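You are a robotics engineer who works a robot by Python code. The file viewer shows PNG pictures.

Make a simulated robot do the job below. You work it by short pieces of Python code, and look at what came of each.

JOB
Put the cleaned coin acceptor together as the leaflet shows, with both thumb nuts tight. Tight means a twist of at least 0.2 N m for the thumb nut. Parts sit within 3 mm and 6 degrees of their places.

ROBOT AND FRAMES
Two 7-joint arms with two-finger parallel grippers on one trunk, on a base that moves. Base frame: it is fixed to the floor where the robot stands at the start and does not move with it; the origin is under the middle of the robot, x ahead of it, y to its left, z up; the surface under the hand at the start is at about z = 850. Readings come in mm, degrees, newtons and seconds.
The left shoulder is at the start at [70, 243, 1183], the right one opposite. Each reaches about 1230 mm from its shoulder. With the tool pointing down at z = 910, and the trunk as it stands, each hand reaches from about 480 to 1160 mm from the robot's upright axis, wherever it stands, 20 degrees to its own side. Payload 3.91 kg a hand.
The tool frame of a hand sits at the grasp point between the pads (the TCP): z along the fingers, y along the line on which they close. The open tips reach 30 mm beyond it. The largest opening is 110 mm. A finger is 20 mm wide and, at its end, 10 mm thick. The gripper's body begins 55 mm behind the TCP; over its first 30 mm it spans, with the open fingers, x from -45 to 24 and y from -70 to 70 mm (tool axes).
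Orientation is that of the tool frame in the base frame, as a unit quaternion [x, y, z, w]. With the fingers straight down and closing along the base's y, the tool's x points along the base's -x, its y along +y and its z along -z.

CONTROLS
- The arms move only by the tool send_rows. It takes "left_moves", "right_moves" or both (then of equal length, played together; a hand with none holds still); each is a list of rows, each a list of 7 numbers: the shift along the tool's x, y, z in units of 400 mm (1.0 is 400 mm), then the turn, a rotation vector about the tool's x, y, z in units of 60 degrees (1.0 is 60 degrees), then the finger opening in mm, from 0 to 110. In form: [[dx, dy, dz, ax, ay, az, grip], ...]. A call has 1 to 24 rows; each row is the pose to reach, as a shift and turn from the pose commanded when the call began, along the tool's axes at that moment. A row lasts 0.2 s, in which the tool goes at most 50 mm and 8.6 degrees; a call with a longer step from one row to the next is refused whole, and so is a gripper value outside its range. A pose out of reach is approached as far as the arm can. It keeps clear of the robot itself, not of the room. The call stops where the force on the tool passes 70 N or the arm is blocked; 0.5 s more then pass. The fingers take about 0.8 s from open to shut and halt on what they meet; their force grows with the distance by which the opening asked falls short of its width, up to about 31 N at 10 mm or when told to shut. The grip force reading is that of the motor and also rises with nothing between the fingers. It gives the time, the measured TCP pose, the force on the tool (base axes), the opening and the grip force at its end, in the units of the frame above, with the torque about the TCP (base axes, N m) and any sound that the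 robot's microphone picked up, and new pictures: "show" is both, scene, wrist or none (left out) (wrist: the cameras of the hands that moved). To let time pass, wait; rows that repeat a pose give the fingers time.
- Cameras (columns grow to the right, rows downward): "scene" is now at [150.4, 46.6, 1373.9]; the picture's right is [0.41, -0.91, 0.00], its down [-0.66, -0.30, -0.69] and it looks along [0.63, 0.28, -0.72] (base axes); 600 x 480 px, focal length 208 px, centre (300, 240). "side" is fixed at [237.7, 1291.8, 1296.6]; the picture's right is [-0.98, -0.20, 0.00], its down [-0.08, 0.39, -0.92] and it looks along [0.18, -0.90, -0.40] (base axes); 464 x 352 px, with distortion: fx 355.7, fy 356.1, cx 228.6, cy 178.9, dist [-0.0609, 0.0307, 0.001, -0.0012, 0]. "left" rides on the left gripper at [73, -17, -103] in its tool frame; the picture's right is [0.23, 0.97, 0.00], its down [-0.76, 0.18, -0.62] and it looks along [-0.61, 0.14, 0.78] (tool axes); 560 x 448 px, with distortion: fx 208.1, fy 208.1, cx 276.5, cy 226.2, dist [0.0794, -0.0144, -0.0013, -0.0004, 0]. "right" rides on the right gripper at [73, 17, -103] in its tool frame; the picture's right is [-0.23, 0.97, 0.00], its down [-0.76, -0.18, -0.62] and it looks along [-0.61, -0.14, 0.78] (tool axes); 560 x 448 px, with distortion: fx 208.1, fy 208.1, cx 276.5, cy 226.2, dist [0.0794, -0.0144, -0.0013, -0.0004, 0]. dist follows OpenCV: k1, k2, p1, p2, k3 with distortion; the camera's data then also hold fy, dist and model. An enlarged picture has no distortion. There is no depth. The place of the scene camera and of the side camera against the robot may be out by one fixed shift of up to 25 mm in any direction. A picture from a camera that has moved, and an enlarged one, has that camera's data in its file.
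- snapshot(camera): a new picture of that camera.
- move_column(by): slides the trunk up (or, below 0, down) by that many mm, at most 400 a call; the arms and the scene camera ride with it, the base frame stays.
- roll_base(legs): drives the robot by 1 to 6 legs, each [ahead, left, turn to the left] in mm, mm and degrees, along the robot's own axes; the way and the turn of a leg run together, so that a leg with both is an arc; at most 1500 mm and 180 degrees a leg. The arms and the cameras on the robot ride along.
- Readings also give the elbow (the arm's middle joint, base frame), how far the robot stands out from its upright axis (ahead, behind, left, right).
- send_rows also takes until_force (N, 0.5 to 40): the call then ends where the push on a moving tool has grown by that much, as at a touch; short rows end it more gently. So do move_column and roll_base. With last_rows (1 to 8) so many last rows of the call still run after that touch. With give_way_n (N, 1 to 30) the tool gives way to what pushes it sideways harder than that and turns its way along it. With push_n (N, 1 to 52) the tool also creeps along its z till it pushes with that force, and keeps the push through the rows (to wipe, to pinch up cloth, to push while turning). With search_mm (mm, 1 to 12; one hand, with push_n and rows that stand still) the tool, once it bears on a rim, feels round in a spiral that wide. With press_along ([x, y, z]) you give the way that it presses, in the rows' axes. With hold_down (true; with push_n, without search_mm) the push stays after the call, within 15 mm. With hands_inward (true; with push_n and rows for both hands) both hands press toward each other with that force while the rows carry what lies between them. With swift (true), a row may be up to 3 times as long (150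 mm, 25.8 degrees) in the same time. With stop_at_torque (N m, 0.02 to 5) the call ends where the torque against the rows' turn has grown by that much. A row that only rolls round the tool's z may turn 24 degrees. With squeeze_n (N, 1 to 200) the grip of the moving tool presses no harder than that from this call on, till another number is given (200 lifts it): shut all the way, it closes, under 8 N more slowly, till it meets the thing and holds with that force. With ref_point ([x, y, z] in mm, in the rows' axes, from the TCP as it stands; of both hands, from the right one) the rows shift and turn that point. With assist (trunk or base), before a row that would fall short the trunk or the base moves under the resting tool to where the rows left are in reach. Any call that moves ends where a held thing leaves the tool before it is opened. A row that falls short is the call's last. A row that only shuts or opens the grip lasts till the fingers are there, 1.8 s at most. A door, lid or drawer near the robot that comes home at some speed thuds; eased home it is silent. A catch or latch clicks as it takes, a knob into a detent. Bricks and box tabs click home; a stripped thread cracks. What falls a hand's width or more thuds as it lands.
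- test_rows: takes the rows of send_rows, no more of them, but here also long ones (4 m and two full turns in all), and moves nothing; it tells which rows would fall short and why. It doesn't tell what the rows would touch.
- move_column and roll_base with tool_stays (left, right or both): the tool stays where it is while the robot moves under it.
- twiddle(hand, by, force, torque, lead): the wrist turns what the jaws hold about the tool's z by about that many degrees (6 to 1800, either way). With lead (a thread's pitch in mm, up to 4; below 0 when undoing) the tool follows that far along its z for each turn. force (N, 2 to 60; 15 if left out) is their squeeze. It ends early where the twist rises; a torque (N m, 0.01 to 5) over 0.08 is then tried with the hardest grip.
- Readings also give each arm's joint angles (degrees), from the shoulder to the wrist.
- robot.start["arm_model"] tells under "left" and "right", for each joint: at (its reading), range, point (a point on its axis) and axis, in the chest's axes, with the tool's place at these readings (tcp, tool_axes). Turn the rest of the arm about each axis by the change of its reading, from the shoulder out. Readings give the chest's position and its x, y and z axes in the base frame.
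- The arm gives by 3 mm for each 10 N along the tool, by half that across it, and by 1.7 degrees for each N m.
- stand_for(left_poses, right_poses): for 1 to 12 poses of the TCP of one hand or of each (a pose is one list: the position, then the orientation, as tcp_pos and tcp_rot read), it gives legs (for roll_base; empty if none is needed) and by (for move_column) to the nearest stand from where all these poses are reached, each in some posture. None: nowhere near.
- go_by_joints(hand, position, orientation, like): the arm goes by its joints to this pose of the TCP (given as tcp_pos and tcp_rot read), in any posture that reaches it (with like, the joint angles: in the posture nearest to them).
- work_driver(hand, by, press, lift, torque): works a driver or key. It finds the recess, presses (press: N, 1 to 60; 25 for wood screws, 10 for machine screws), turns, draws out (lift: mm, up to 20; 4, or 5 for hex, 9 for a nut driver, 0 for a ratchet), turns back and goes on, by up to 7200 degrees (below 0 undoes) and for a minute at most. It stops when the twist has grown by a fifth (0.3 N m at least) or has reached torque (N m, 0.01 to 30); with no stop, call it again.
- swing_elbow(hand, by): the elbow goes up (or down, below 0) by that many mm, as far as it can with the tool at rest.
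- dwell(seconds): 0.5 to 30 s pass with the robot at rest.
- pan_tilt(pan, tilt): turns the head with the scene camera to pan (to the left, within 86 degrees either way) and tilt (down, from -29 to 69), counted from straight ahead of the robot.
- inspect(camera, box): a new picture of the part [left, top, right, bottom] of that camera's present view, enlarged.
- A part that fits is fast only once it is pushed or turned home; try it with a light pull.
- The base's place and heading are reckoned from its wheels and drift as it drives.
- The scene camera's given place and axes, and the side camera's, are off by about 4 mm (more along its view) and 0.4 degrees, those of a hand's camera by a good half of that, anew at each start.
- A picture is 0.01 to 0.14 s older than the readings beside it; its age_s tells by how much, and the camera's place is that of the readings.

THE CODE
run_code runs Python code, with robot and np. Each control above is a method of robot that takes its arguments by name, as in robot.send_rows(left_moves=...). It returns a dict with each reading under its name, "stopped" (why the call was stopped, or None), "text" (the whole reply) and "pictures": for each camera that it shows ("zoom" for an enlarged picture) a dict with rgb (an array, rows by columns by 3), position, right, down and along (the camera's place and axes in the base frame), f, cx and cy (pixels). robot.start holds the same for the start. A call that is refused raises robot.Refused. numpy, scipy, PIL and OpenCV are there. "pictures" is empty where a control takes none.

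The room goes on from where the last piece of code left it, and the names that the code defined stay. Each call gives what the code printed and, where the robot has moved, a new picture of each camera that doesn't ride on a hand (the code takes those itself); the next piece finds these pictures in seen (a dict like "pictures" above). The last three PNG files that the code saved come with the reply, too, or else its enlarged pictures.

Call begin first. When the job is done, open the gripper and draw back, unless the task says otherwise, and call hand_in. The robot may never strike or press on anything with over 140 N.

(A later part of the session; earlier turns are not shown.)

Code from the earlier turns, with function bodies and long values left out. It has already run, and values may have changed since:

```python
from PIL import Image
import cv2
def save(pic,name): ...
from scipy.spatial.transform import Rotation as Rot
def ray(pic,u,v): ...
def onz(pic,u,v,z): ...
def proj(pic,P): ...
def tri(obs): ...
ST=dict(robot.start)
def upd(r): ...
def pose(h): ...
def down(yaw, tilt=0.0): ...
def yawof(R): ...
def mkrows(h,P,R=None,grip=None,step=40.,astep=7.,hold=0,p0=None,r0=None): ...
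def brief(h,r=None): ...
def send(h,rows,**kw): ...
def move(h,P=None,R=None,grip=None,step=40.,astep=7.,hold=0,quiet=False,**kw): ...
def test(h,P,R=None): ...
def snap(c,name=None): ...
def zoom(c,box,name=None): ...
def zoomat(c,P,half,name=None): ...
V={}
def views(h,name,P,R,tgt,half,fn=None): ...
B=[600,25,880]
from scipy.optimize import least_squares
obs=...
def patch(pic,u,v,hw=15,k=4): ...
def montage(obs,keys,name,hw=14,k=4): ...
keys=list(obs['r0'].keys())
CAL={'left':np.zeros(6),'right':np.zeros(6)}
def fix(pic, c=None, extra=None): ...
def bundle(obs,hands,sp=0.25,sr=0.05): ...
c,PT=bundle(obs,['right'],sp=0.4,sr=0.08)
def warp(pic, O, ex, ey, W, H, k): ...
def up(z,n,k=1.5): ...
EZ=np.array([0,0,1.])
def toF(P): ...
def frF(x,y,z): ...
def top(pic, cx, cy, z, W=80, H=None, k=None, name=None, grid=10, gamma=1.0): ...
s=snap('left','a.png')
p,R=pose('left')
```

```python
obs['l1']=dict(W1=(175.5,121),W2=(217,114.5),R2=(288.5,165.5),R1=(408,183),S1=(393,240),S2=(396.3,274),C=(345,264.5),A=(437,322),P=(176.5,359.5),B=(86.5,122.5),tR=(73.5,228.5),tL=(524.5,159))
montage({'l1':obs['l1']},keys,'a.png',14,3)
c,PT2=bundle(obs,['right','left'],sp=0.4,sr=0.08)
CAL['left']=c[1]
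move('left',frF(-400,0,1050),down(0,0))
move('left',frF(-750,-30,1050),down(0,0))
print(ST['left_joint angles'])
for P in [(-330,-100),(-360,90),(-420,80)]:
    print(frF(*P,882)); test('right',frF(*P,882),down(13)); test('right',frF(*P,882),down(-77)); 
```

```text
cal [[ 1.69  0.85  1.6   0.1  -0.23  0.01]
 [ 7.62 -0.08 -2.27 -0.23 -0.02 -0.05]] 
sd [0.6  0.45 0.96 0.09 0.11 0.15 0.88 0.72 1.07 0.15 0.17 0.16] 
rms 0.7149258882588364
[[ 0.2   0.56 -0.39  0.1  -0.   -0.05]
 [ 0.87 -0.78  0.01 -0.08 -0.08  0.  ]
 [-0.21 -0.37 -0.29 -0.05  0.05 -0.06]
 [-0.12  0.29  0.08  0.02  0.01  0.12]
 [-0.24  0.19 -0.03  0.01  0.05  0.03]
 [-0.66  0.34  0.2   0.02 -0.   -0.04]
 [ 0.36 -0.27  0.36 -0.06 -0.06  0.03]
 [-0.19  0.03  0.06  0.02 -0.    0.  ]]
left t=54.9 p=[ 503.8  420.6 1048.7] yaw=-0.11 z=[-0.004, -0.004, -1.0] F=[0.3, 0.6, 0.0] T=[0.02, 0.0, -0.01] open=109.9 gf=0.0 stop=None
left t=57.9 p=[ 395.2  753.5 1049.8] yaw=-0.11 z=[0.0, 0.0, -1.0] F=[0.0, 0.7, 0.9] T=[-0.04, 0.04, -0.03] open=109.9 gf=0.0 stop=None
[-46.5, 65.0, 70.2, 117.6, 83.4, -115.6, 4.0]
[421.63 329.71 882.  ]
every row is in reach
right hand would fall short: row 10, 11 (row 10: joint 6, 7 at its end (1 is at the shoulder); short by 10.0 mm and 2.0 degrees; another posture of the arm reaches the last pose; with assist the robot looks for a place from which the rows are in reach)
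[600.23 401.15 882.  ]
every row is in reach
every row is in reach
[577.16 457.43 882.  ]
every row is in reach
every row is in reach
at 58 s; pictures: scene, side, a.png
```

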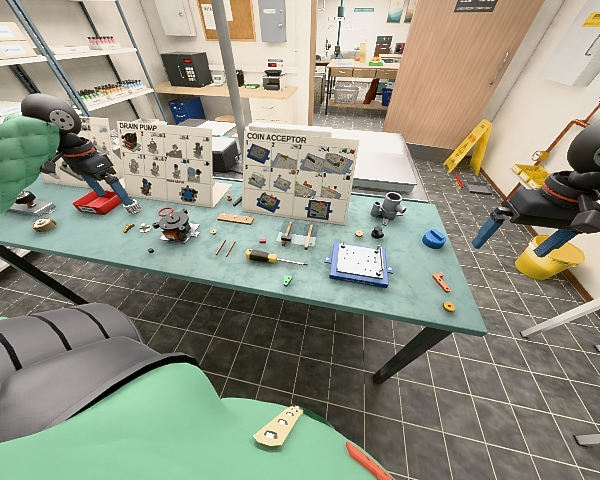

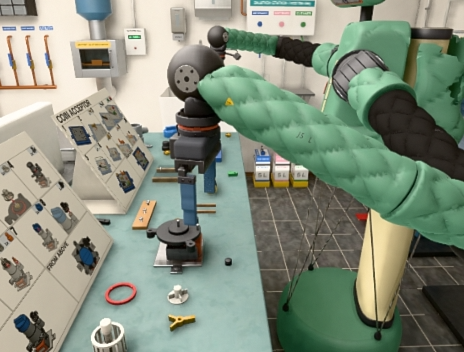

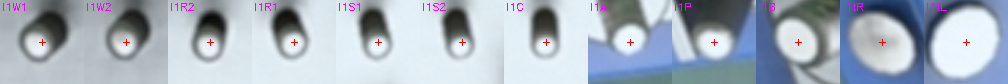

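```python
def toolpts(h,pts):
    p,R=pose(h); return p+R.apply(np.array(pts,float))
def overlay(pic,P,col=(255,0,0),im=None,c=None,line=False):
    im=np.ascontiguousarray(pic['rgb']).astype(np.uint8).copy() if im is None else im
    uv=proj(fix(pic,c),P)
    if line: cv2.polylines(im,[np.round(uv*16).astype(np.int32)],False,col,1,cv2.LINE_AA,4)
    else:
        for u,v in uv: cv2.drawMarker(im,(int(round(u)),int(round(v))),col,cv2.MARKER_CROSS,7,1)
    return im
for h,n in(('left','a.png'),('right','b.png')):
    move(h,grip=20,hold=5)
    z=zoomat(h,toolpts(h,[0,0,15]),55); V['fing'+h]=z
    g=ST[h+'_opening']/2
    im=None
    for sgn in(1,-1):
        pad=toolpts(h,[[10,sgn*g,-10],[10,sgn*g,30],[-10,sgn*g,30],[-10,sgn*g,-10]])
        im=overlay(z,pad,(255,0,0),im,np.zeros(6),True); im=overlay(z,pad,(255,255,0),im,None,True)
    Image.fromarray(im).resize((1120,890),Image.LANCZOS).save(n)
```

```text
left t=59.9 p=[ 395.7  753.8 1049.4] yaw=-0.11 z=[-0.002, -0.002, -1.0] F=[0.9, 0.6, 0.4] T=[0.02, 0.02, -0.03] open=20.2 gf=0.0 stop=None
right t=62.1 p=[ 596.6 -250.7 1079.8] yaw=12.74 z=[0.008, 0.005, -1.0] F=[0.4, 0.5, 0.0] T=[0.01, 0.03, 0.02] open=20.0 gf=0.0 stop=None
at 62 s; pictures: scene, side, a.png, b.png
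```

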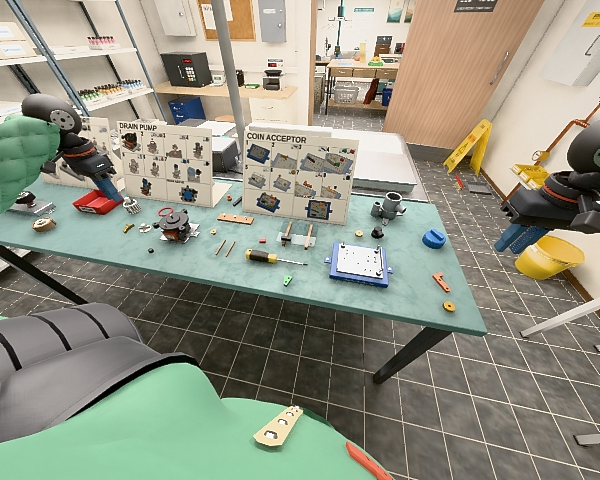

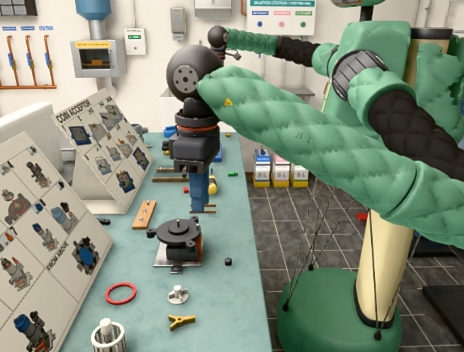

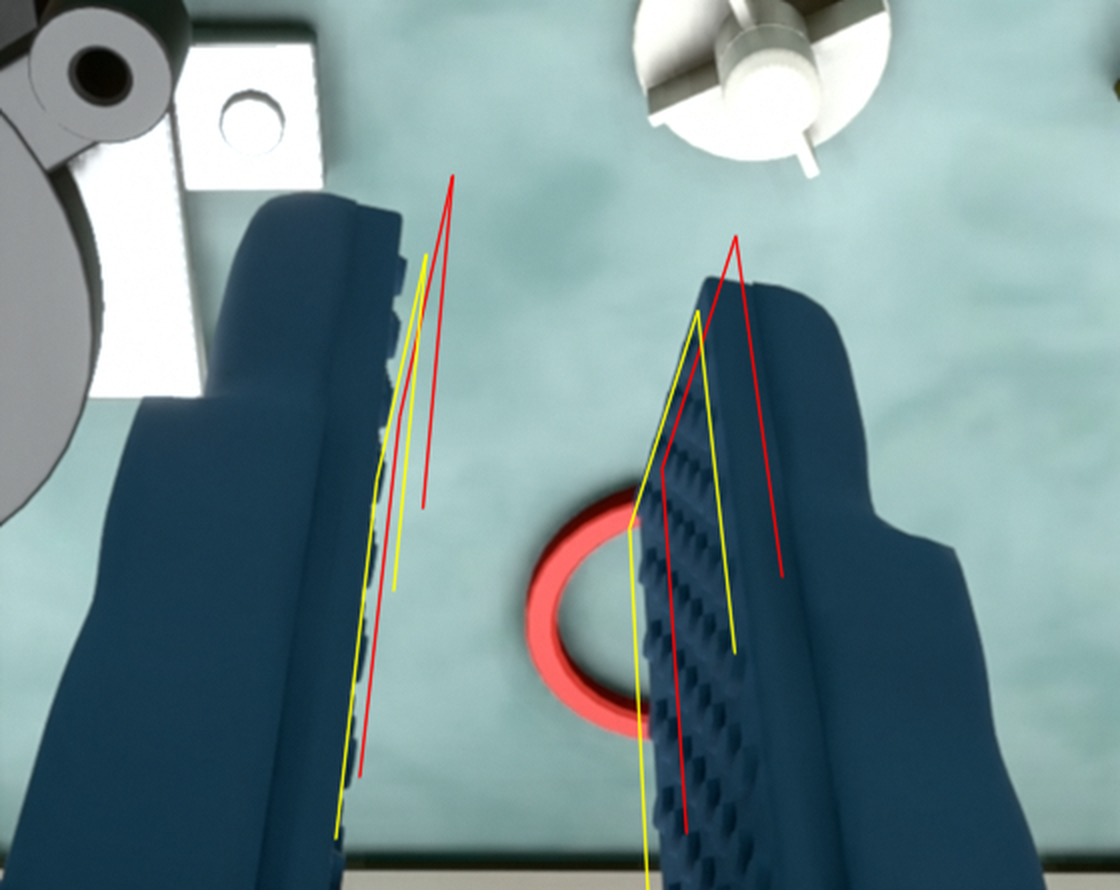

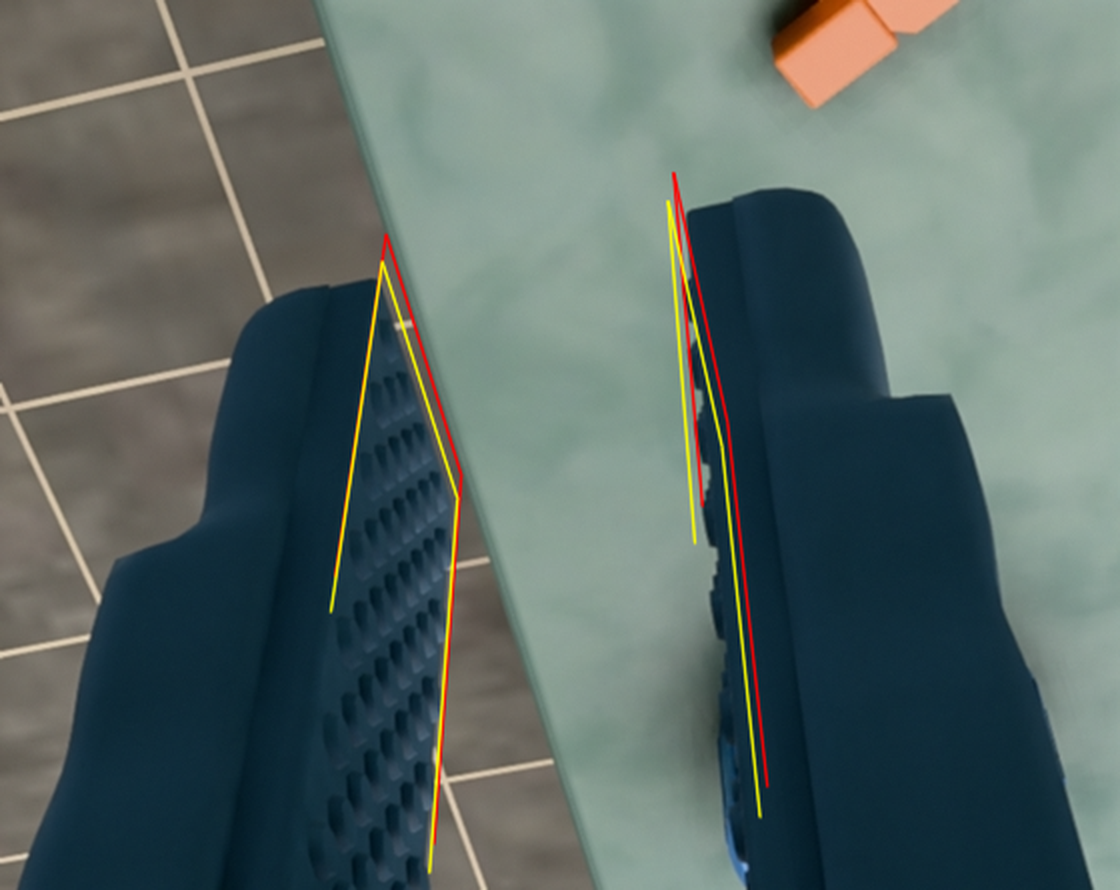

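```python
def intool(pic,u,v,zt,c=None):
    o,d=ray(fix(pic,c),u,v); p,R=pic['tcp']; o=R.inv().apply(o-p); d=R.inv().apply(d); return o+d*(zt-o[2])/d[2]
for h,uvs in(('right',[(377,280),(688,210),(330,287),(733,200),(116,560),(948,395)]),('left',[(402,213),(708,277),(358,203),(755,285),(143,398),(953,548)])):
    z=V['fing'+h]; p,R=z['tcp']
    print(h,R.inv().apply(z['position']-p),R.inv().apply(z['along']),z['f'],z['cx'],z['cy'])
    for u,v in uvs: print('  ',intool(z,(u-0.5)/2,(v-0.5)/2,30),intool(z,(u-0.5)/2,(v-0.5)/2,30,np.zeros(6)))
```

```text
right [  71.8    17.26 -102.35] [-0.61 -0.14  0.78] 1061.5 282.2 339.4
   [  8.71 -10.72  30.  ] [  6.78 -11.56  30.  ]
   [ 9.03 11.21 30.  ] [ 7.08 10.44 30.  ]
   [  8.92 -14.05  30.  ] [  6.99 -14.89  30.  ]
   [ 9.06 14.3  30.  ] [ 7.12 13.54 30.  ]
   [ -9.63 -36.75  30.  ] [-11.55 -37.62  30.  ]
   [-9.39 26.61 30.  ] [-11.34  25.88  30.  ]
left [  75.27  -17.76 -104.01] [-0.61  0.14  0.78] 1059.5 277.2 324.1
   [ 12.79 -12.34  30.  ] [  6.41 -12.94  30.  ]
   [12.8  10.12 30.  ] [ 6.44  9.12 30.  ]
   [ 12.85 -15.5   30.  ] [  6.46 -16.05  30.  ]
   [12.95 13.61 30.  ] [ 6.59 12.55 30.  ]
   [ -6.67 -28.5   30.  ] [-12.75 -28.84  30.  ]
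   [-6.06 35.61 30.  ] [-12.04  34.11  30.  ]
at 62 s; pictures: none, as the robot has not moved
```

```python
for n,z in V.items():
    p,R=z['tcp']; A=np.array([z['right'],z['down'],z['along']])
    print(n,z.get('cam'),R.inv().apply(z['position']-p),np.round(R.inv().apply(z['along']),4).tolist(),np.round(R.inv().apply(z['right']),4).tolist())
for i in range(3):
    r=upd(robot.dwell(seconds=0.5)); s=snap('right'); print(r['right_tcp_pos'],r['right_tcp_rot'],s['position'],np.round(s['along'],4).tolist())
```

```text
r0 right [  74.1    17.89 -104.  ] [-0.6075, -0.1406, 0.7817] [-0.2243, 0.9745, 0.001]
r1 right [  73.7    18.99 -103.1 ] [-0.6065, -0.1406, 0.7826] [-0.2272, 0.9739, -0.0009]
r2 right [  72.46   18.24 -103.5 ] [-0.6072, -0.1411, 0.7819] [-0.227, 0.9739, -0.0004]
r3 right [  72.24   16.12 -102.6 ] [-0.6057, -0.142, 0.7829] [-0.2268, 0.9739, 0.0012]
r4 right [  73.92   17.07 -102.31] [-0.6078, -0.1399, 0.7817] [-0.2257, 0.9742, -0.0012]
r5 right [  73.5    15.81 -103.  ] [-0.6073, -0.1384, 0.7822] [-0.2246, 0.9745, -0.0019]
r6 right [  72.49   17.47 -102.98] [-0.6061, -0.1423, 0.7825] [-0.2266, 0.974, 0.0016]
leaf_top right [  73.66   16.34 -102.78] [-0.6057, -0.1419, 0.7829] [-0.2271, 0.9739, 0.0011]
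cv0 right [  74.36   17.17 -102.6 ] [-0.6074, -0.1407, 0.7818] [-0.2248, 0.9745, 0.0008]
mg0 right [  74.39   18.32 -103.39] [-0.6054, -0.1416, 0.7833] [-0.2277, 0.9737, 0.0]
wd0 right [  73.12   18.12 -103.61] [-0.6064, -0.1427, 0.7823] [-0.2263, 0.974, 0.0022]
lv0 right [  74.62   15.79 -103.14] [-0.6071, -0.1415, 0.782] [-0.2256, 0.9742, 0.0012]
n0 right [  73.91   16.17 -102.98] [-0.6065, -0.1402, 0.7827] [-0.2248, 0.9744, 0.0004]
cr0 left [  73.01  -16.57 -103.54] [-0.6062, 0.1429, 0.7823] [0.227, 0.974, -0.002]
cp0 left [  71.75  -15.69 -103.31] [-0.6053, 0.1421, 0.7832] [0.2283, 0.9736, -0.0003]
gap0 left [  72.66  -16.67 -103.67] [-0.606, 0.1421, 0.7827] [0.2273, 0.9739, -0.0008]
rl0 left [  72.66  -16.67 -103.67] [-0.606, 0.1421, 0.7827] [0.2273, 0.9739, -0.0008]
l1 left [  71.39  -16.87 -102.59] [-0.6052, 0.1421, 0.7833] [0.2265, 0.974, -0.0018]
fingleft left [  75.27  -17.76 -104.01] [-0.6077, 0.1398, 0.7818] [0.2266, 0.974, 0.0022]
fingright right [  71.8    17.26 -102.35] [-0.6055, -0.1429, 0.7829] [-0.2269, 0.9739, 0.0022]
[596.6, -250.7, 1079.8] [-0.111, 0.994, 0.002, 0.004] [ 522.1 -250.2 1181.6] [0.628, -0.0021, -0.7782]
[596.6, -250.7, 1079.8] [-0.111, 0.994, 0.002, 0.004] [ 522.1 -250.2 1181.5] [0.628, -0.002, -0.7782]
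[596.6, -250.7, 1079.8] [-0.111, 0.994, 0.002, 0.004] [ 522.1 -250.2 1181.6] [0.628, -0.0021, -0.7782]
at 64 s; pictures: scene, side
```

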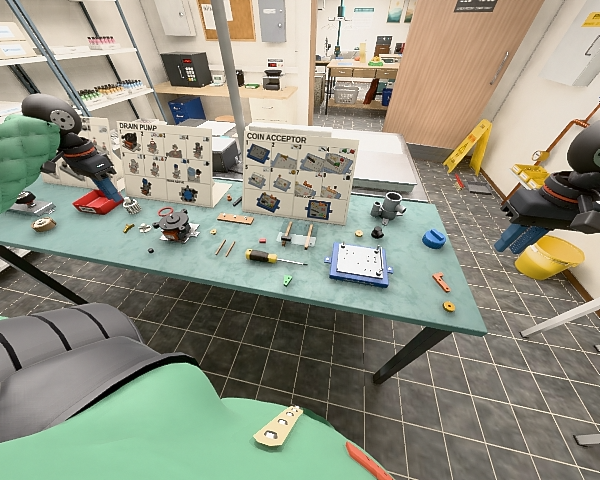

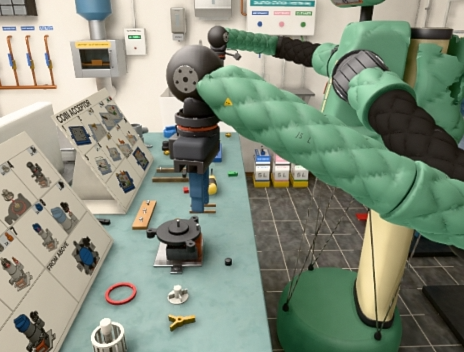

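```python
def mount(h):
    s=1 if h=='right' else -1
    al=np.array([-0.6064,-0.1412*s,0.7825]); al/=np.linalg.norm(al)
    ri=np.array([-0.2268*s,0.9739,0]); ri-=al*(ri@al); ri/=np.linalg.norm(ri)
    return np.array([73.25,17.05*s,-103.0]),np.array([ri,np.cross(al,ri),al])
def campose(pic,h):
    m,At=mount(h); A=np.array([pic['right'],pic['down'],pic['along']])
    U,_,Wt=np.linalg.svd(A.T@At); R=Rot.from_matrix(U@Wt)
    return np.array(pic['position'])-R.apply(m),R
for d in [(5,0,0),(0,5,0),(0,0,5),(-5,0,0),(0,-5,0),(0,0,-5),(0.5,0,0),(0.5,0,0),(-1,0,0)]:
    r=send('right',[[d[0]/400,d[1]/400,d[2]/400,0,0,0,20]]*2,show='wrist')
    p,R=campose(r['pictures']['right'],'right'); s=snap('right')
    print(d,toF(r['right_tcp_pos']),toF(p),toF(campose(s,'right')[0]),round(yawof(R),2),np.round(R.apply([0,0,1]),4).tolist())
```

```text
(5, 0, 0) [ 274.47  -61.4  1079.9 ] [ 275.37  -62.   1080.62] [ 275.37  -62.   1080.62] 12.61 [0.0069, 0.0042, -1.0]
(0, 5, 0) [ 269.94  -61.5  1080.4 ] [ 270.15  -61.09 1079.66] [ 270.15  -61.09 1079.66] 12.67 [0.0061, 0.0035, -1.0]
(0, 0, 5) [ 271.14  -62.08 1075.6 ] [ 271.29  -61.62 1075.89] [ 271.29  -61.62 1075.89] 12.61 [0.0066, 0.004, -1.0]
(-5, 0, 0) [ 270.77  -55.12 1075.4 ] [ 270.12  -55.01 1075.26] [ 270.12  -55.01 1075.26] 12.63 [0.0074, 0.0018, -1.0]
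(0, -5, 0) [ 275.06  -55.69 1074.  ] [ 274.78  -55.9  1075.16] [ 274.78  -55.9  1075.16] 12.53 [0.0061, 0.0036, -1.0]
(0, 0, -5) [ 275.36  -55.24 1080.4 ] [ 276.45  -56.02 1081.2 ] [ 276.45  -56.02 1081.2 ] 12.68 [0.0066, 0.0022, -1.0]
(0.5, 0, 0) [ 275.5   -55.99 1079.7 ] [ 276.06  -56.5  1080.86] [ 276.06  -56.5  1080.86] 12.68 [0.0061, 0.0019, -1.0]
(0.5, 0, 0) [ 275.66  -56.64 1079.5 ] [ 276.12  -56.99 1080.46] [ 276.12  -56.99 1080.46] 12.56 [0.0074, 0.0038, -1.0]
(-1, 0, 0) [ 276.41  -57.84 1079.7 ] [ 276.37  -57.73 1080.73] [ 276.37  -57.73 1080.73] 12.54 [0.0058, 0.003, -1.0]
at 69 s; pictures: scene, side
```

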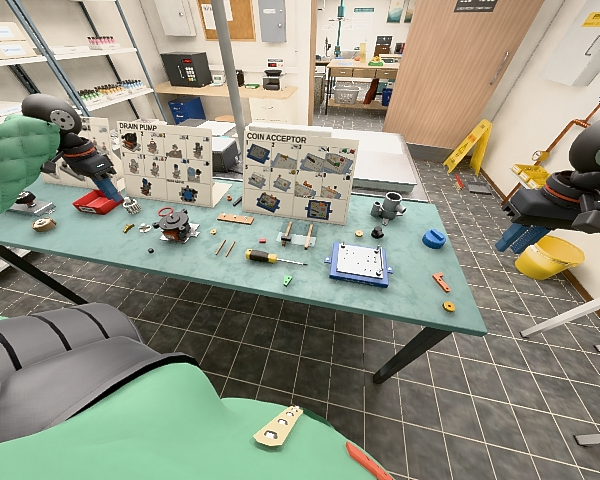

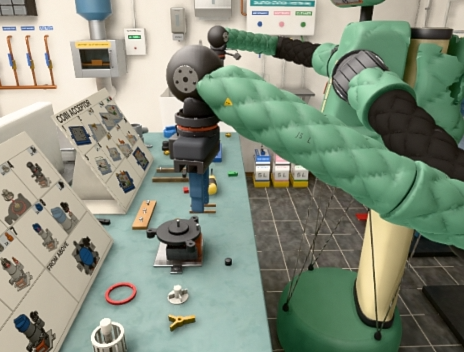

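```python
def regular(pic,h):
    # one consistent tool pose (mean of both readings) and the camera fixed to it
    if pic.get('reg'): return pic
    p1,R1=pic['tcp']; p2,R2=campose(pic,h)
    R=R1*Rot.from_rotvec(0.5*(R1.inv()*R2).as_rotvec()); p=(p1+p2)/2
    pic['cam']=h; pic['reg']=True
    return setpose(pic,p,R)
def setpose(pic,p,R):
    m,At=mount(pic['cam']); pic['tcp']=(np.array(p,float),R); pic['position']=p+R.apply(m); pic['right'],pic['down'],pic['along']=R.apply(At); return pic
for n,z in V.items(): regular(z,z['cam'])
_snap,_zoom=snap,zoom
def snap(c,name=None):
    p=_snap(c,name); return regular(p,c) if c in('left','right') else p
def zoom(c,box,name=None):
    p=_zoom(c,box,name); return regular(p,c) if c in('left','right') else p
FING={'right':[((377,280),-1),((688,210),1)],'left':[((402,213),-1),((708,277),1)]}
def bundle2(obs,hands=['right','left'],sp=0.4,sr=0.07):
    keys=sorted({k for o in obs.values() for k in o}); vs=list(obs)
    X0=np.array([PT[k] for k in keys]); nh=2
    def un(x): return x[:12].reshape(2,6),x[12:12+6*len(vs)].reshape(-1,6),x[12+6*len(vs):-2].reshape(-1,3),x[-2:]
    def res(x):
        c,e,X,f=un(x); r=[]
        for i,v in enumerate(vs):
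            q=fix(V[v],c[hands.index(V[v]['cam'])],e[i]); ks=list(obs[v])
            r.append(((proj(q,X[[keys.index(k) for k in ks]])-np.array([obs[v][k] for k in ks]))/0.3).ravel())
        for i,h in enumerate(hands):
            for (u,v),s in FING[h]: r.append((intool(V['fing'+h],(u-.5)/2,(v-.5)/2,30,c[i])[:2]-[f[0],s*f[1]])/0.15)
        r.append([(f[0]-10)/0.5,(f[1]-11)/0.5])
        r.append((c/np.array([3]*3+[0.3]*3)).ravel()); r.append((e/np.array([sp]*3+[sr]*3)).ravel())
        return np.concatenate(r)
    s=least_squares(res,np.r_[np.zeros(12+6*len(vs)),X0.ravel(),10,11])
    c,e,X,f=un(s.x); cov=np.linalg.inv(s.jac.T@s.jac)
    print('cal',c,'\nsd',np.sqrt(np.diag(cov))[:12],'\nrms',np.sqrt(np.mean(s.fun**2)),f); print(e)
    return c,dict(zip(keys,X))
c,PT=bundle2(obs)
CAL['right'],CAL['left']=c
d=PT['tL']-PT['tR']; TH=np.degrees(np.arctan2(-d[0],d[1])); print(TH)
EF=np.array([np.cos(np.radians(TH)),np.sin(np.radians(TH)),0]); ER=np.array([EF[1],-EF[0],0]); O=(PT['tL']+PT['tR'])/2; O[2]=0
for k in PT: print(k,toF(PT[k]))
```

```text
cal [[ 1.16  0.64  2.28  0.07 -0.26  0.11]
 [ 5.39  0.21 -1.59 -0.31 -0.04  0.07]] 
sd [0.53 0.28 0.87 0.08 0.09 0.13 0.66 0.39 0.96 0.13 0.15 0.14] 
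rms 0.8361456542438301 [ 9.52 10.99]
[[ 0.09  0.76 -0.06  0.07  0.   -0.01]
 [ 0.74 -0.16  0.09 -0.01 -0.05 -0.01]
 [-0.32 -0.42 -0.07 -0.02  0.06 -0.08]
 [ 0.05 -0.08 -0.15  0.01 -0.01  0.11]
 [-0.23  0.25 -0.11  0.02  0.04  0.04]
 [-0.45 -0.05  0.17 -0.02 -0.03 -0.04]
 [ 0.79 -0.17  0.31 -0.05 -0.08  0.03]
 [-0.67 -0.14 -0.17  0.01  0.04 -0.01]]
12.702368960910622
A [-54.04  44.03 901.03]
B [ 54.11 -44.05 900.92]
C [-19.98  21.99 885.73]
P [ 52.13  42.14 908.29]
R1 [-47.17  -6.01 885.95]
R2 [ -4.84 -18.08 885.82]
S1 [-39.97  14.75 885.69]
S2 [-40.05  29.3  885.39]
W1 [ 30.89 -37.96 885.8 ]
W2 [ 15.91 -37.95 885.77]
tL [-97.09   0.   856.93]
tR [ 97.09   0.   856.88]
at 69 s; pictures: none, as the robot has not moved
```

```python
EST={}
def measure(h):
    s=snap(h); return s['tcp']
def est(h):
    if h not in EST: EST[h]=measure(h)
    return EST[h]
def blend(a,b,g):
    return a[0]+(b[0]-a[0])*g, a[1]*Rot.from_rotvec(g*(a[1].inv()*b[1]).as_rotvec())
def brief(h,r=None):
    p,R=est(h); z=R.apply([0,0,1]); F=np.array(ST[h+'_force'])
    print(f"{h} t={ST['clock']:.1f} F-pos={toF(p)} yaw={yawof(R)-TH:.2f} lean={np.degrees([z@ER,z@EF])} force={np.array([F@ER,F@EF,F[2]])} T={ST[h+'_torque']} open={ST[h+'_opening']} gf={ST[h+'_gripper_force']} stop={ST.get('stopped')}")
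def extra(r): return [l for l in r['text'].split('\n') if not l.startswith(('left_','right_','chest','head','trunk','robot x','stands','clock','left joints','right joints'))]
def move(h,P=None,R=None,grip=None,step=40.,astep=7.,hold=1,quiet=False,**kw):
    p,r_=est(h)
    P=p if P is None else np.array(P,float)
    if R is None: R=r_
    for it in range(8):
        p,r_=EST[h]
        rows=mkrows(h,P,R,grip,step,astep,hold,p,r_)
        last=len(rows)<=24; rows=rows[:24]
        r=send(h,rows,**kw)
        w=np.array(rows[-1]); EST[h]=(p+r_.apply(w[:3]*400),r_*Rot.from_rotvec(np.radians(w[3:6]*60)))
        if last or r['stopped']: break
    m=measure(h); e=np.linalg.norm(m[0]-EST[h][0])
    EST[h]=m if (r['stopped'] or e>2.5 or 'push_n' in kw) else blend(EST[h],m,0.4)
    if not quiet: brief(h)
    x=extra(r)
    if x: print('  !!',x)
    return r
def fm(h,x,y,z,yaw=None,tilt=0,**kw):
    # move in fixture axes; yaw counted from the fixture
    return move(h,frF(x,y,z),None if yaw is None else down(TH+yaw,tilt),**kw)
def rel(h,dx=0,dy=0,dz=0,dyaw=0,**kw):
    p,R=est(h); return move(h,p+dx*ER+dy*EF+dz*EZ,Rot.from_euler('z',dyaw,degrees=True)*R,**kw)
def grip(h,g,**kw):
    r=send(h,[[0,0,0,0,0,0,float(g)]]*2,**kw); brief(h); x=extra(r)
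    if x: print('  !!',x)
    return r
def look(h,x,y,z,half=45,name=None):
    q=zoomat(h,frF(x,y,z),half); setpose(q,*est(h))
    if name: save(q,name)
    return q
def ftest(h,x,y,z,yaw,tilt=0): return test(h,frF(x,y,z),down(TH+yaw,tilt))
top(V['cr0'],-840,0,858,90,name='a.png')
fm('left',-842,0,930,13.6,grip=30)
V['cr1']=look('left',-842,0,858,50,'c.png')
top(V['cr1'],-840,0,858,90,name='b.png')
```

```text
left t=70.4 F-pos=[-842.88    1.96  932.19] yaw=13.87 lean=[-0.4   0.14] force=[ 0.85  0.12 -0.6 ] T=[0.0, 0.05, 0.04] open=30.0 gf=0.0 stop=None
at 70 s; pictures: scene, side, a.png, c.png, b.png
```

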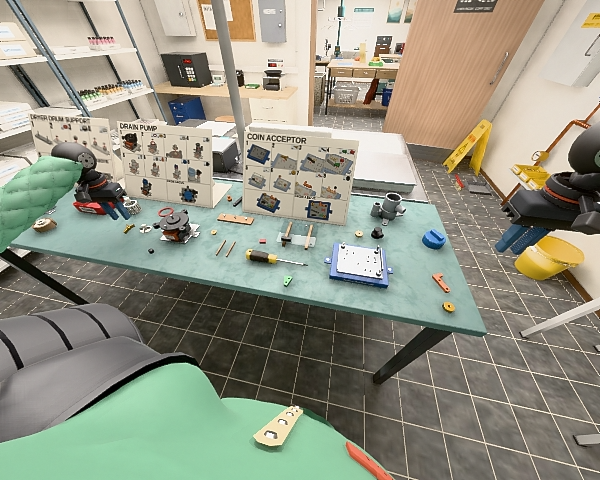

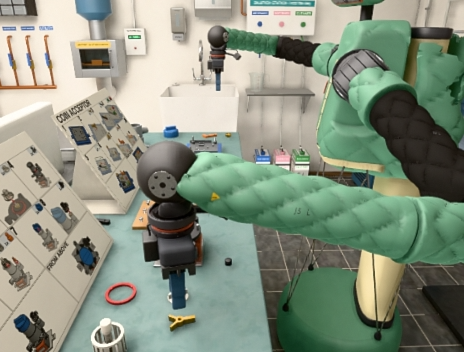

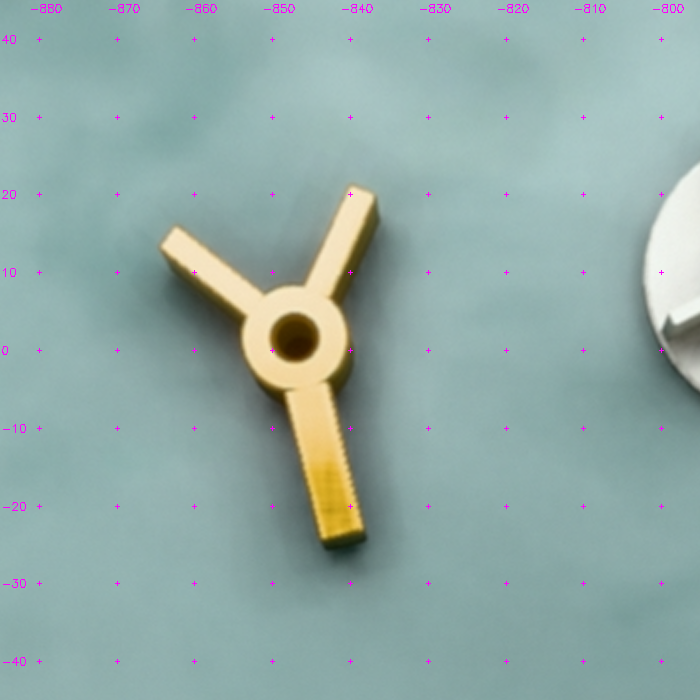

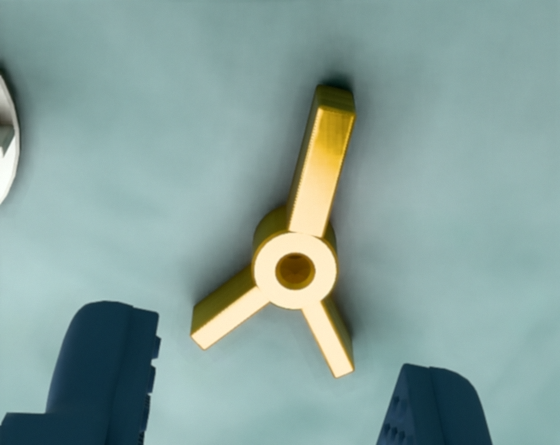

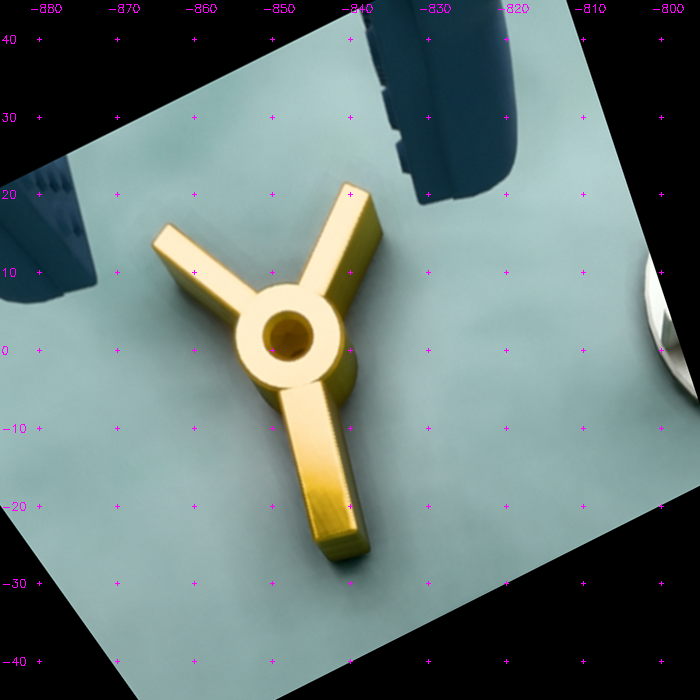

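```python
fm('left',-835,-60,895,13.6,grip=26)
r=fm('left',-835,-60,870,13.6,step=2,hold=0,until_force=3)
r=upd(robot.dwell(seconds=0.5)); print(r['left_force'],r['left_tcp_pos'],measure('left')[0])
```

```text
left t=71.4 F-pos=[-835.1   -59.42  895.18] yaw=13.55 lean=[0.05 0.01] force=[ 0.11  0.49 -0.1 ] T=[0.03, 0.0, -0.01] open=26.3 gf=0.1 stop=None
left t=73.8 F-pos=[-834.25  -60.81  879.58] yaw=13.40 lean=[0.12 0.06] force=[-0.05  0.22 -0.8 ] T=[0.02, -0.04, -0.02] open=26.3 gf=0.0 stop=stopped in row 9 (left hand): the force on the tool changed by as much as was asked; the commanded pose now lies on the row's line, as far along as the tool got
  !! ["stopped in row 9 (left hand): the force on the tool changed by as much as was asked; the commanded pose now lies on the row's line, as far along as the tool got"]
[0.2, 0.6, 0.4] [350.8, 830.2, 879.8] [350.36 830.27 879.6 ]
at 74 s; pictures: scene, side
```

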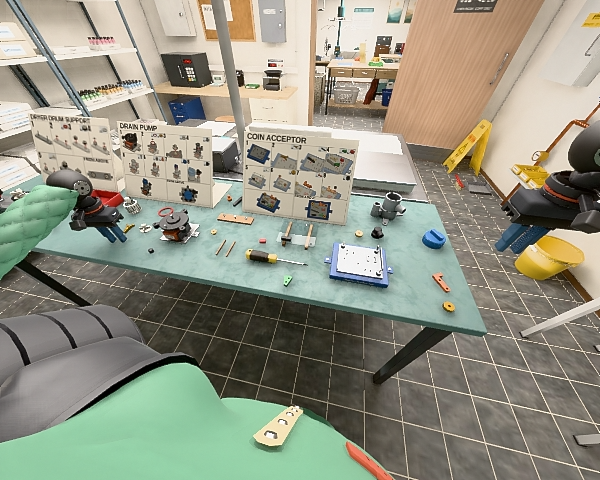

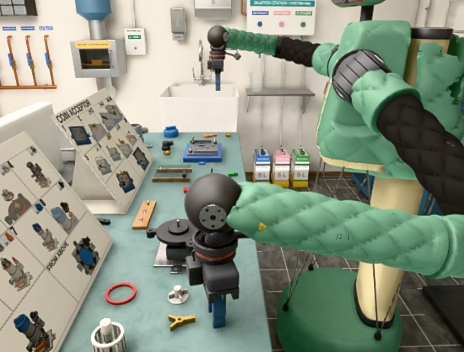

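```python
fm('left',-835,-60,905,13.6,grip=22,quiet=True)
fm('left',-845.7,-6,900,13.6,step=20)
fm('left',-845.7,-6,882,13.6,step=4,until_force=4)
V['cr2']=look('left',-847,0,858,45,'a.png')
top(V['cr2'],-845,0,859,70,name='b.png')
```

```text
left t=76.2 F-pos=[-846.41   -6.65  900.23] yaw=13.73 lean=[ 0.07 -0.02] force=[-0.66  0.25 -0.3 ] T=[0.0, 0.01, 0.02] open=22.4 gf=0.3 stop=None
left t=77.5 F-pos=[-845.4    -5.96  882.06] yaw=13.54 lean=[-0.1  -0.09] force=[ 0.04 -0.73 -0.2 ] T=[0.0, -0.01, -0.03] open=22.4 gf=0.1 stop=None
at 78 s; pictures: scene, side, a.png, b.png
```

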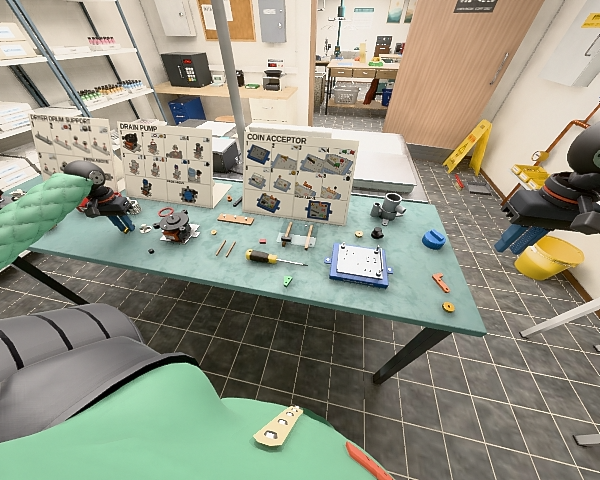

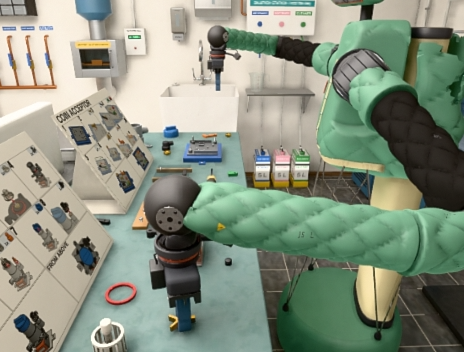

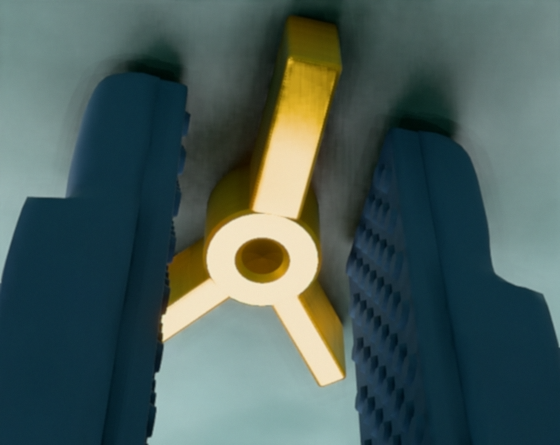

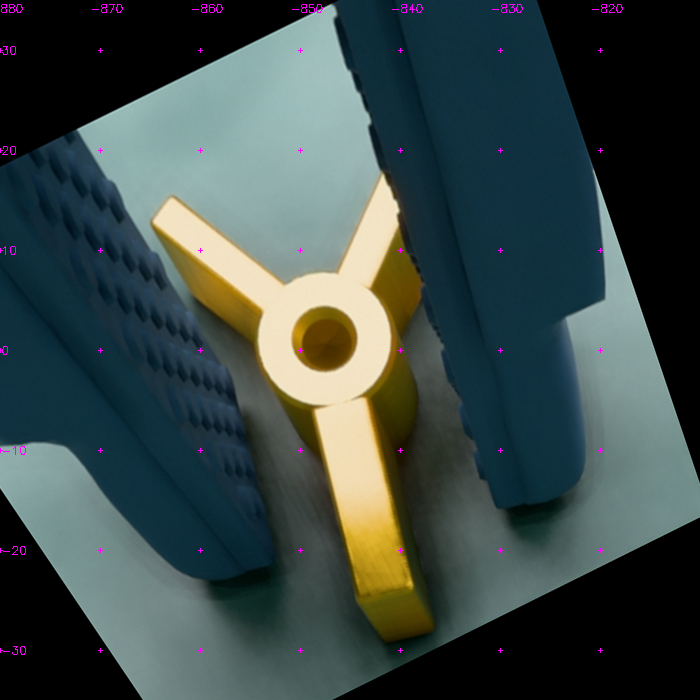

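```python
grip('left',0,squeeze_n=14)
fm('left',-845.7,-6,910,13.6,step=10)
V['cr3']=look('left',-847,0,888,45,'a.png')
fm('left',-800,-40,1020,13.6)
fm('left',-400,0,1020,0)
s=snap('left'); top(s,-400,20,850,400,340,name='b.png',grid=20,k=2.2)
ftest('left',-372,85,882,-90)
```

```text
left t=78.9 F-pos=[-845.4    -5.96  882.06] yaw=13.54 lean=[-0.1  -0.09] force=[ 0.08 -1.45  0.3 ] T=[0.0, -0.02, -0.02] open=13.0 gf=12.8 stop=None
left t=79.9 F-pos=[-846.02   -5.33  909.68] yaw=13.54 lean=[-0.08 -0.02] force=[ 0.06 -0.63 -0.6 ] T=[0.0, -0.03, 0.0] open=13.0 gf=12.3 stop=None
left t=81.5 F-pos=[-800.43  -40.22 1019.83] yaw=13.56 lean=[0.08 0.07] force=[ 0.5  -0.52  0.2 ] T=[-0.01, -0.02, 0.0] open=13.0 gf=12.3 stop=None
left t=84.7 F-pos=[-399.03    1.02 1021.02] yaw=0.35 lean=[ 0.16 -0.44] force=[-0.11 -0.49 -0.2 ] T=[-0.03, 0.04, 0.03] open=0.0 gf=23.8 stop=stopped in row 12 (left hand): the held thing left the tool; the commanded pose is now the measured one
  !! ['heard: thud', 'stopped in row 12 (left hand): the held thing left the tool; the commanded pose is now the measured one']
every row is in reach
at 85 s; pictures: scene, side, a.png, b.png
```

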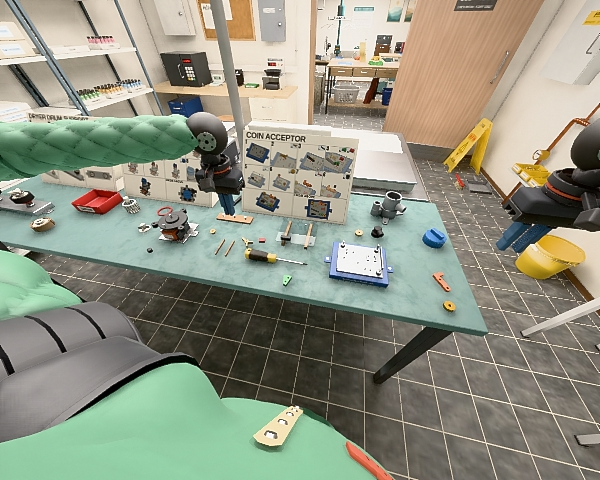

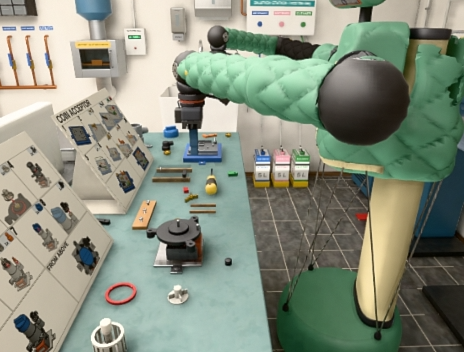

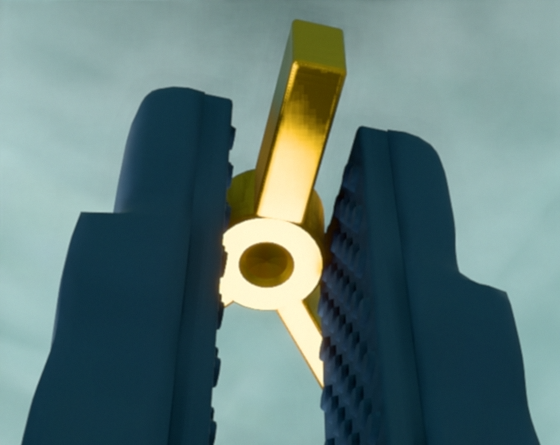

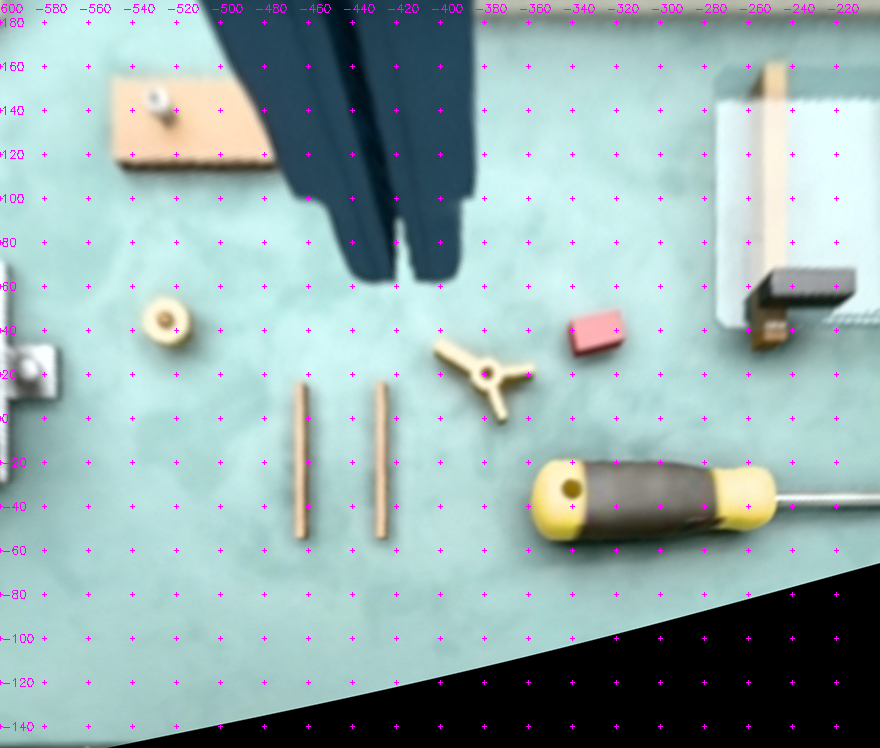

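```python
grip('left',50,squeeze_n=200)
fm('left',-380,15,930,0,grip=50)
V['cr4']=look('left',-380,18,858,50,'c.png')
top(V['cr4'],-380,18,860,70,name='b.png')
top(V['cr1'],-845,0,860,70,name='a.png')
```

```text
left t=85.7 F-pos=[-399.03    1.02 1021.02] yaw=0.35 lean=[ 0.16 -0.44] force=[-1.33  0.92  1.3 ] T=[-0.02, 0.0, 0.02] open=50.1 gf=0.1 stop=None
left t=87.0 F-pos=[-380.4    15.54  930.55] yaw=-0.07 lean=[-0.07  0.1 ] force=[ 0.64 -0.35 -0.4 ] T=[-0.02, -0.02, 0.03] open=50.1 gf=0.1 stop=None
at 87 s; pictures: scene, side, c.png, b.png, a.png
```

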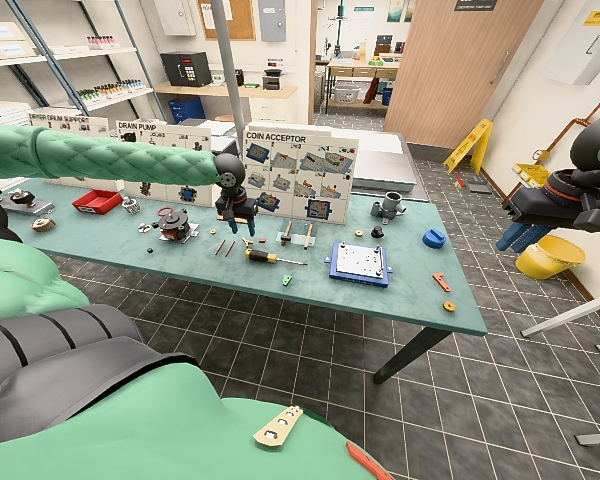

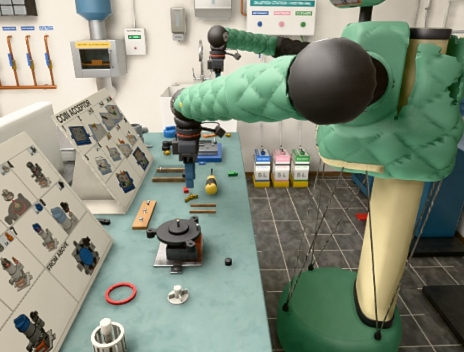

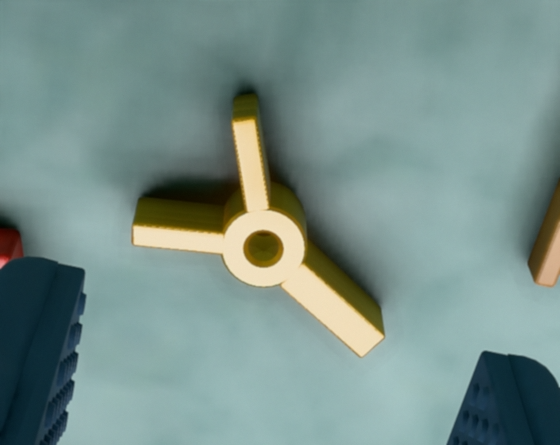

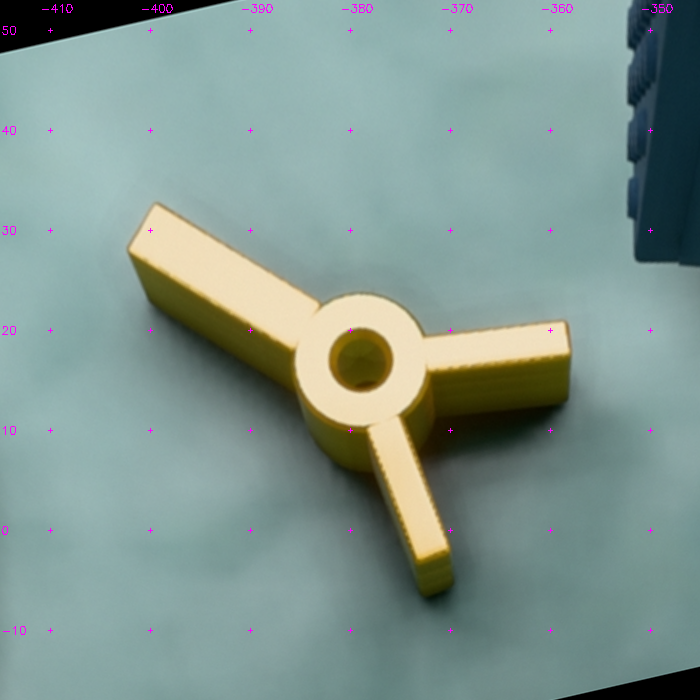

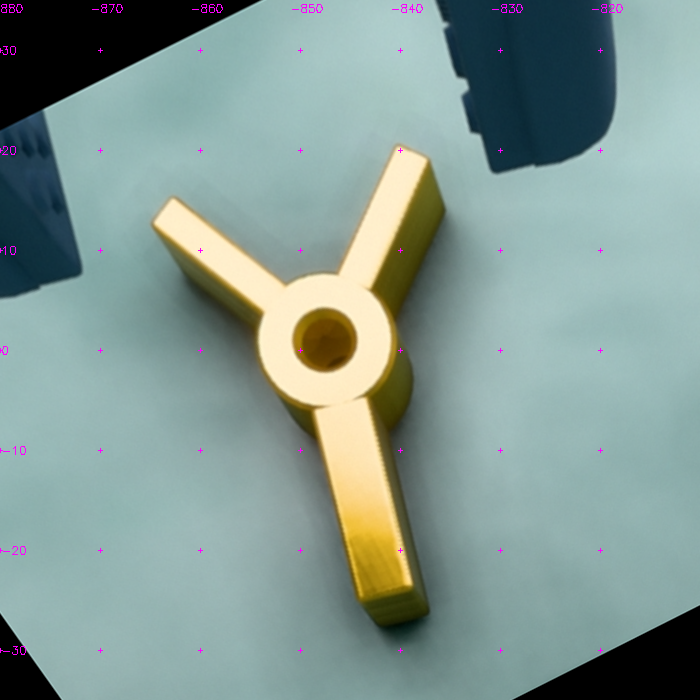

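```python
fm('left',-420,-20,1030,0,quiet=True)
fm('left',-720,-40,1050,0)
def T(*a): 
    P,e=tri([(fix(V[n]),u,v) for n,u,v in a]); return toF(P),e
print('plate cB',T(('r4',114,105),('r1',59,65),('r0',37,82),('r3',111,347),('l1',64,77),('r6',100,54)))
print('plate cA',T(('r4',470,305),('r1',479,290),('r0',470,310),('l1',459,314)))
print('wall R far',T(('r4',169,361),('r1',170,367),('r5',168,360),('r2',45,167)))
for n,zz,f in(('r4',879,'a.png'),('r5',879,'b.png'),('r3',879,'c.png')):
    top(V[n],0,0,zz,150,125,name=f,k=6)
```

```text
left t=90.4 F-pos=[-719.79  -40.73 1049.95] yaw=0.10 lean=[-0.04  0.07] force=[ 0.04 -0.73  0.6 ] T=[0.0, 0.03, -0.02] open=50.1 gf=0.1 stop=None
plate cB (array([ 66.68, -55.87, 876.27]), [0.53, 1.0, 0.66, 0.91, 1.52, 1.19])
plate cA (array([-66.79,  56.42, 875.16]), [0.45, 1.5, 1.05, 1.27])
wall R far (array([ 65.77,  55.36, 889.63]), [0.76, 1.23, 0.66, 1.08])
at 90 s; pictures: scene, side, a.png, b.png, c.png
```

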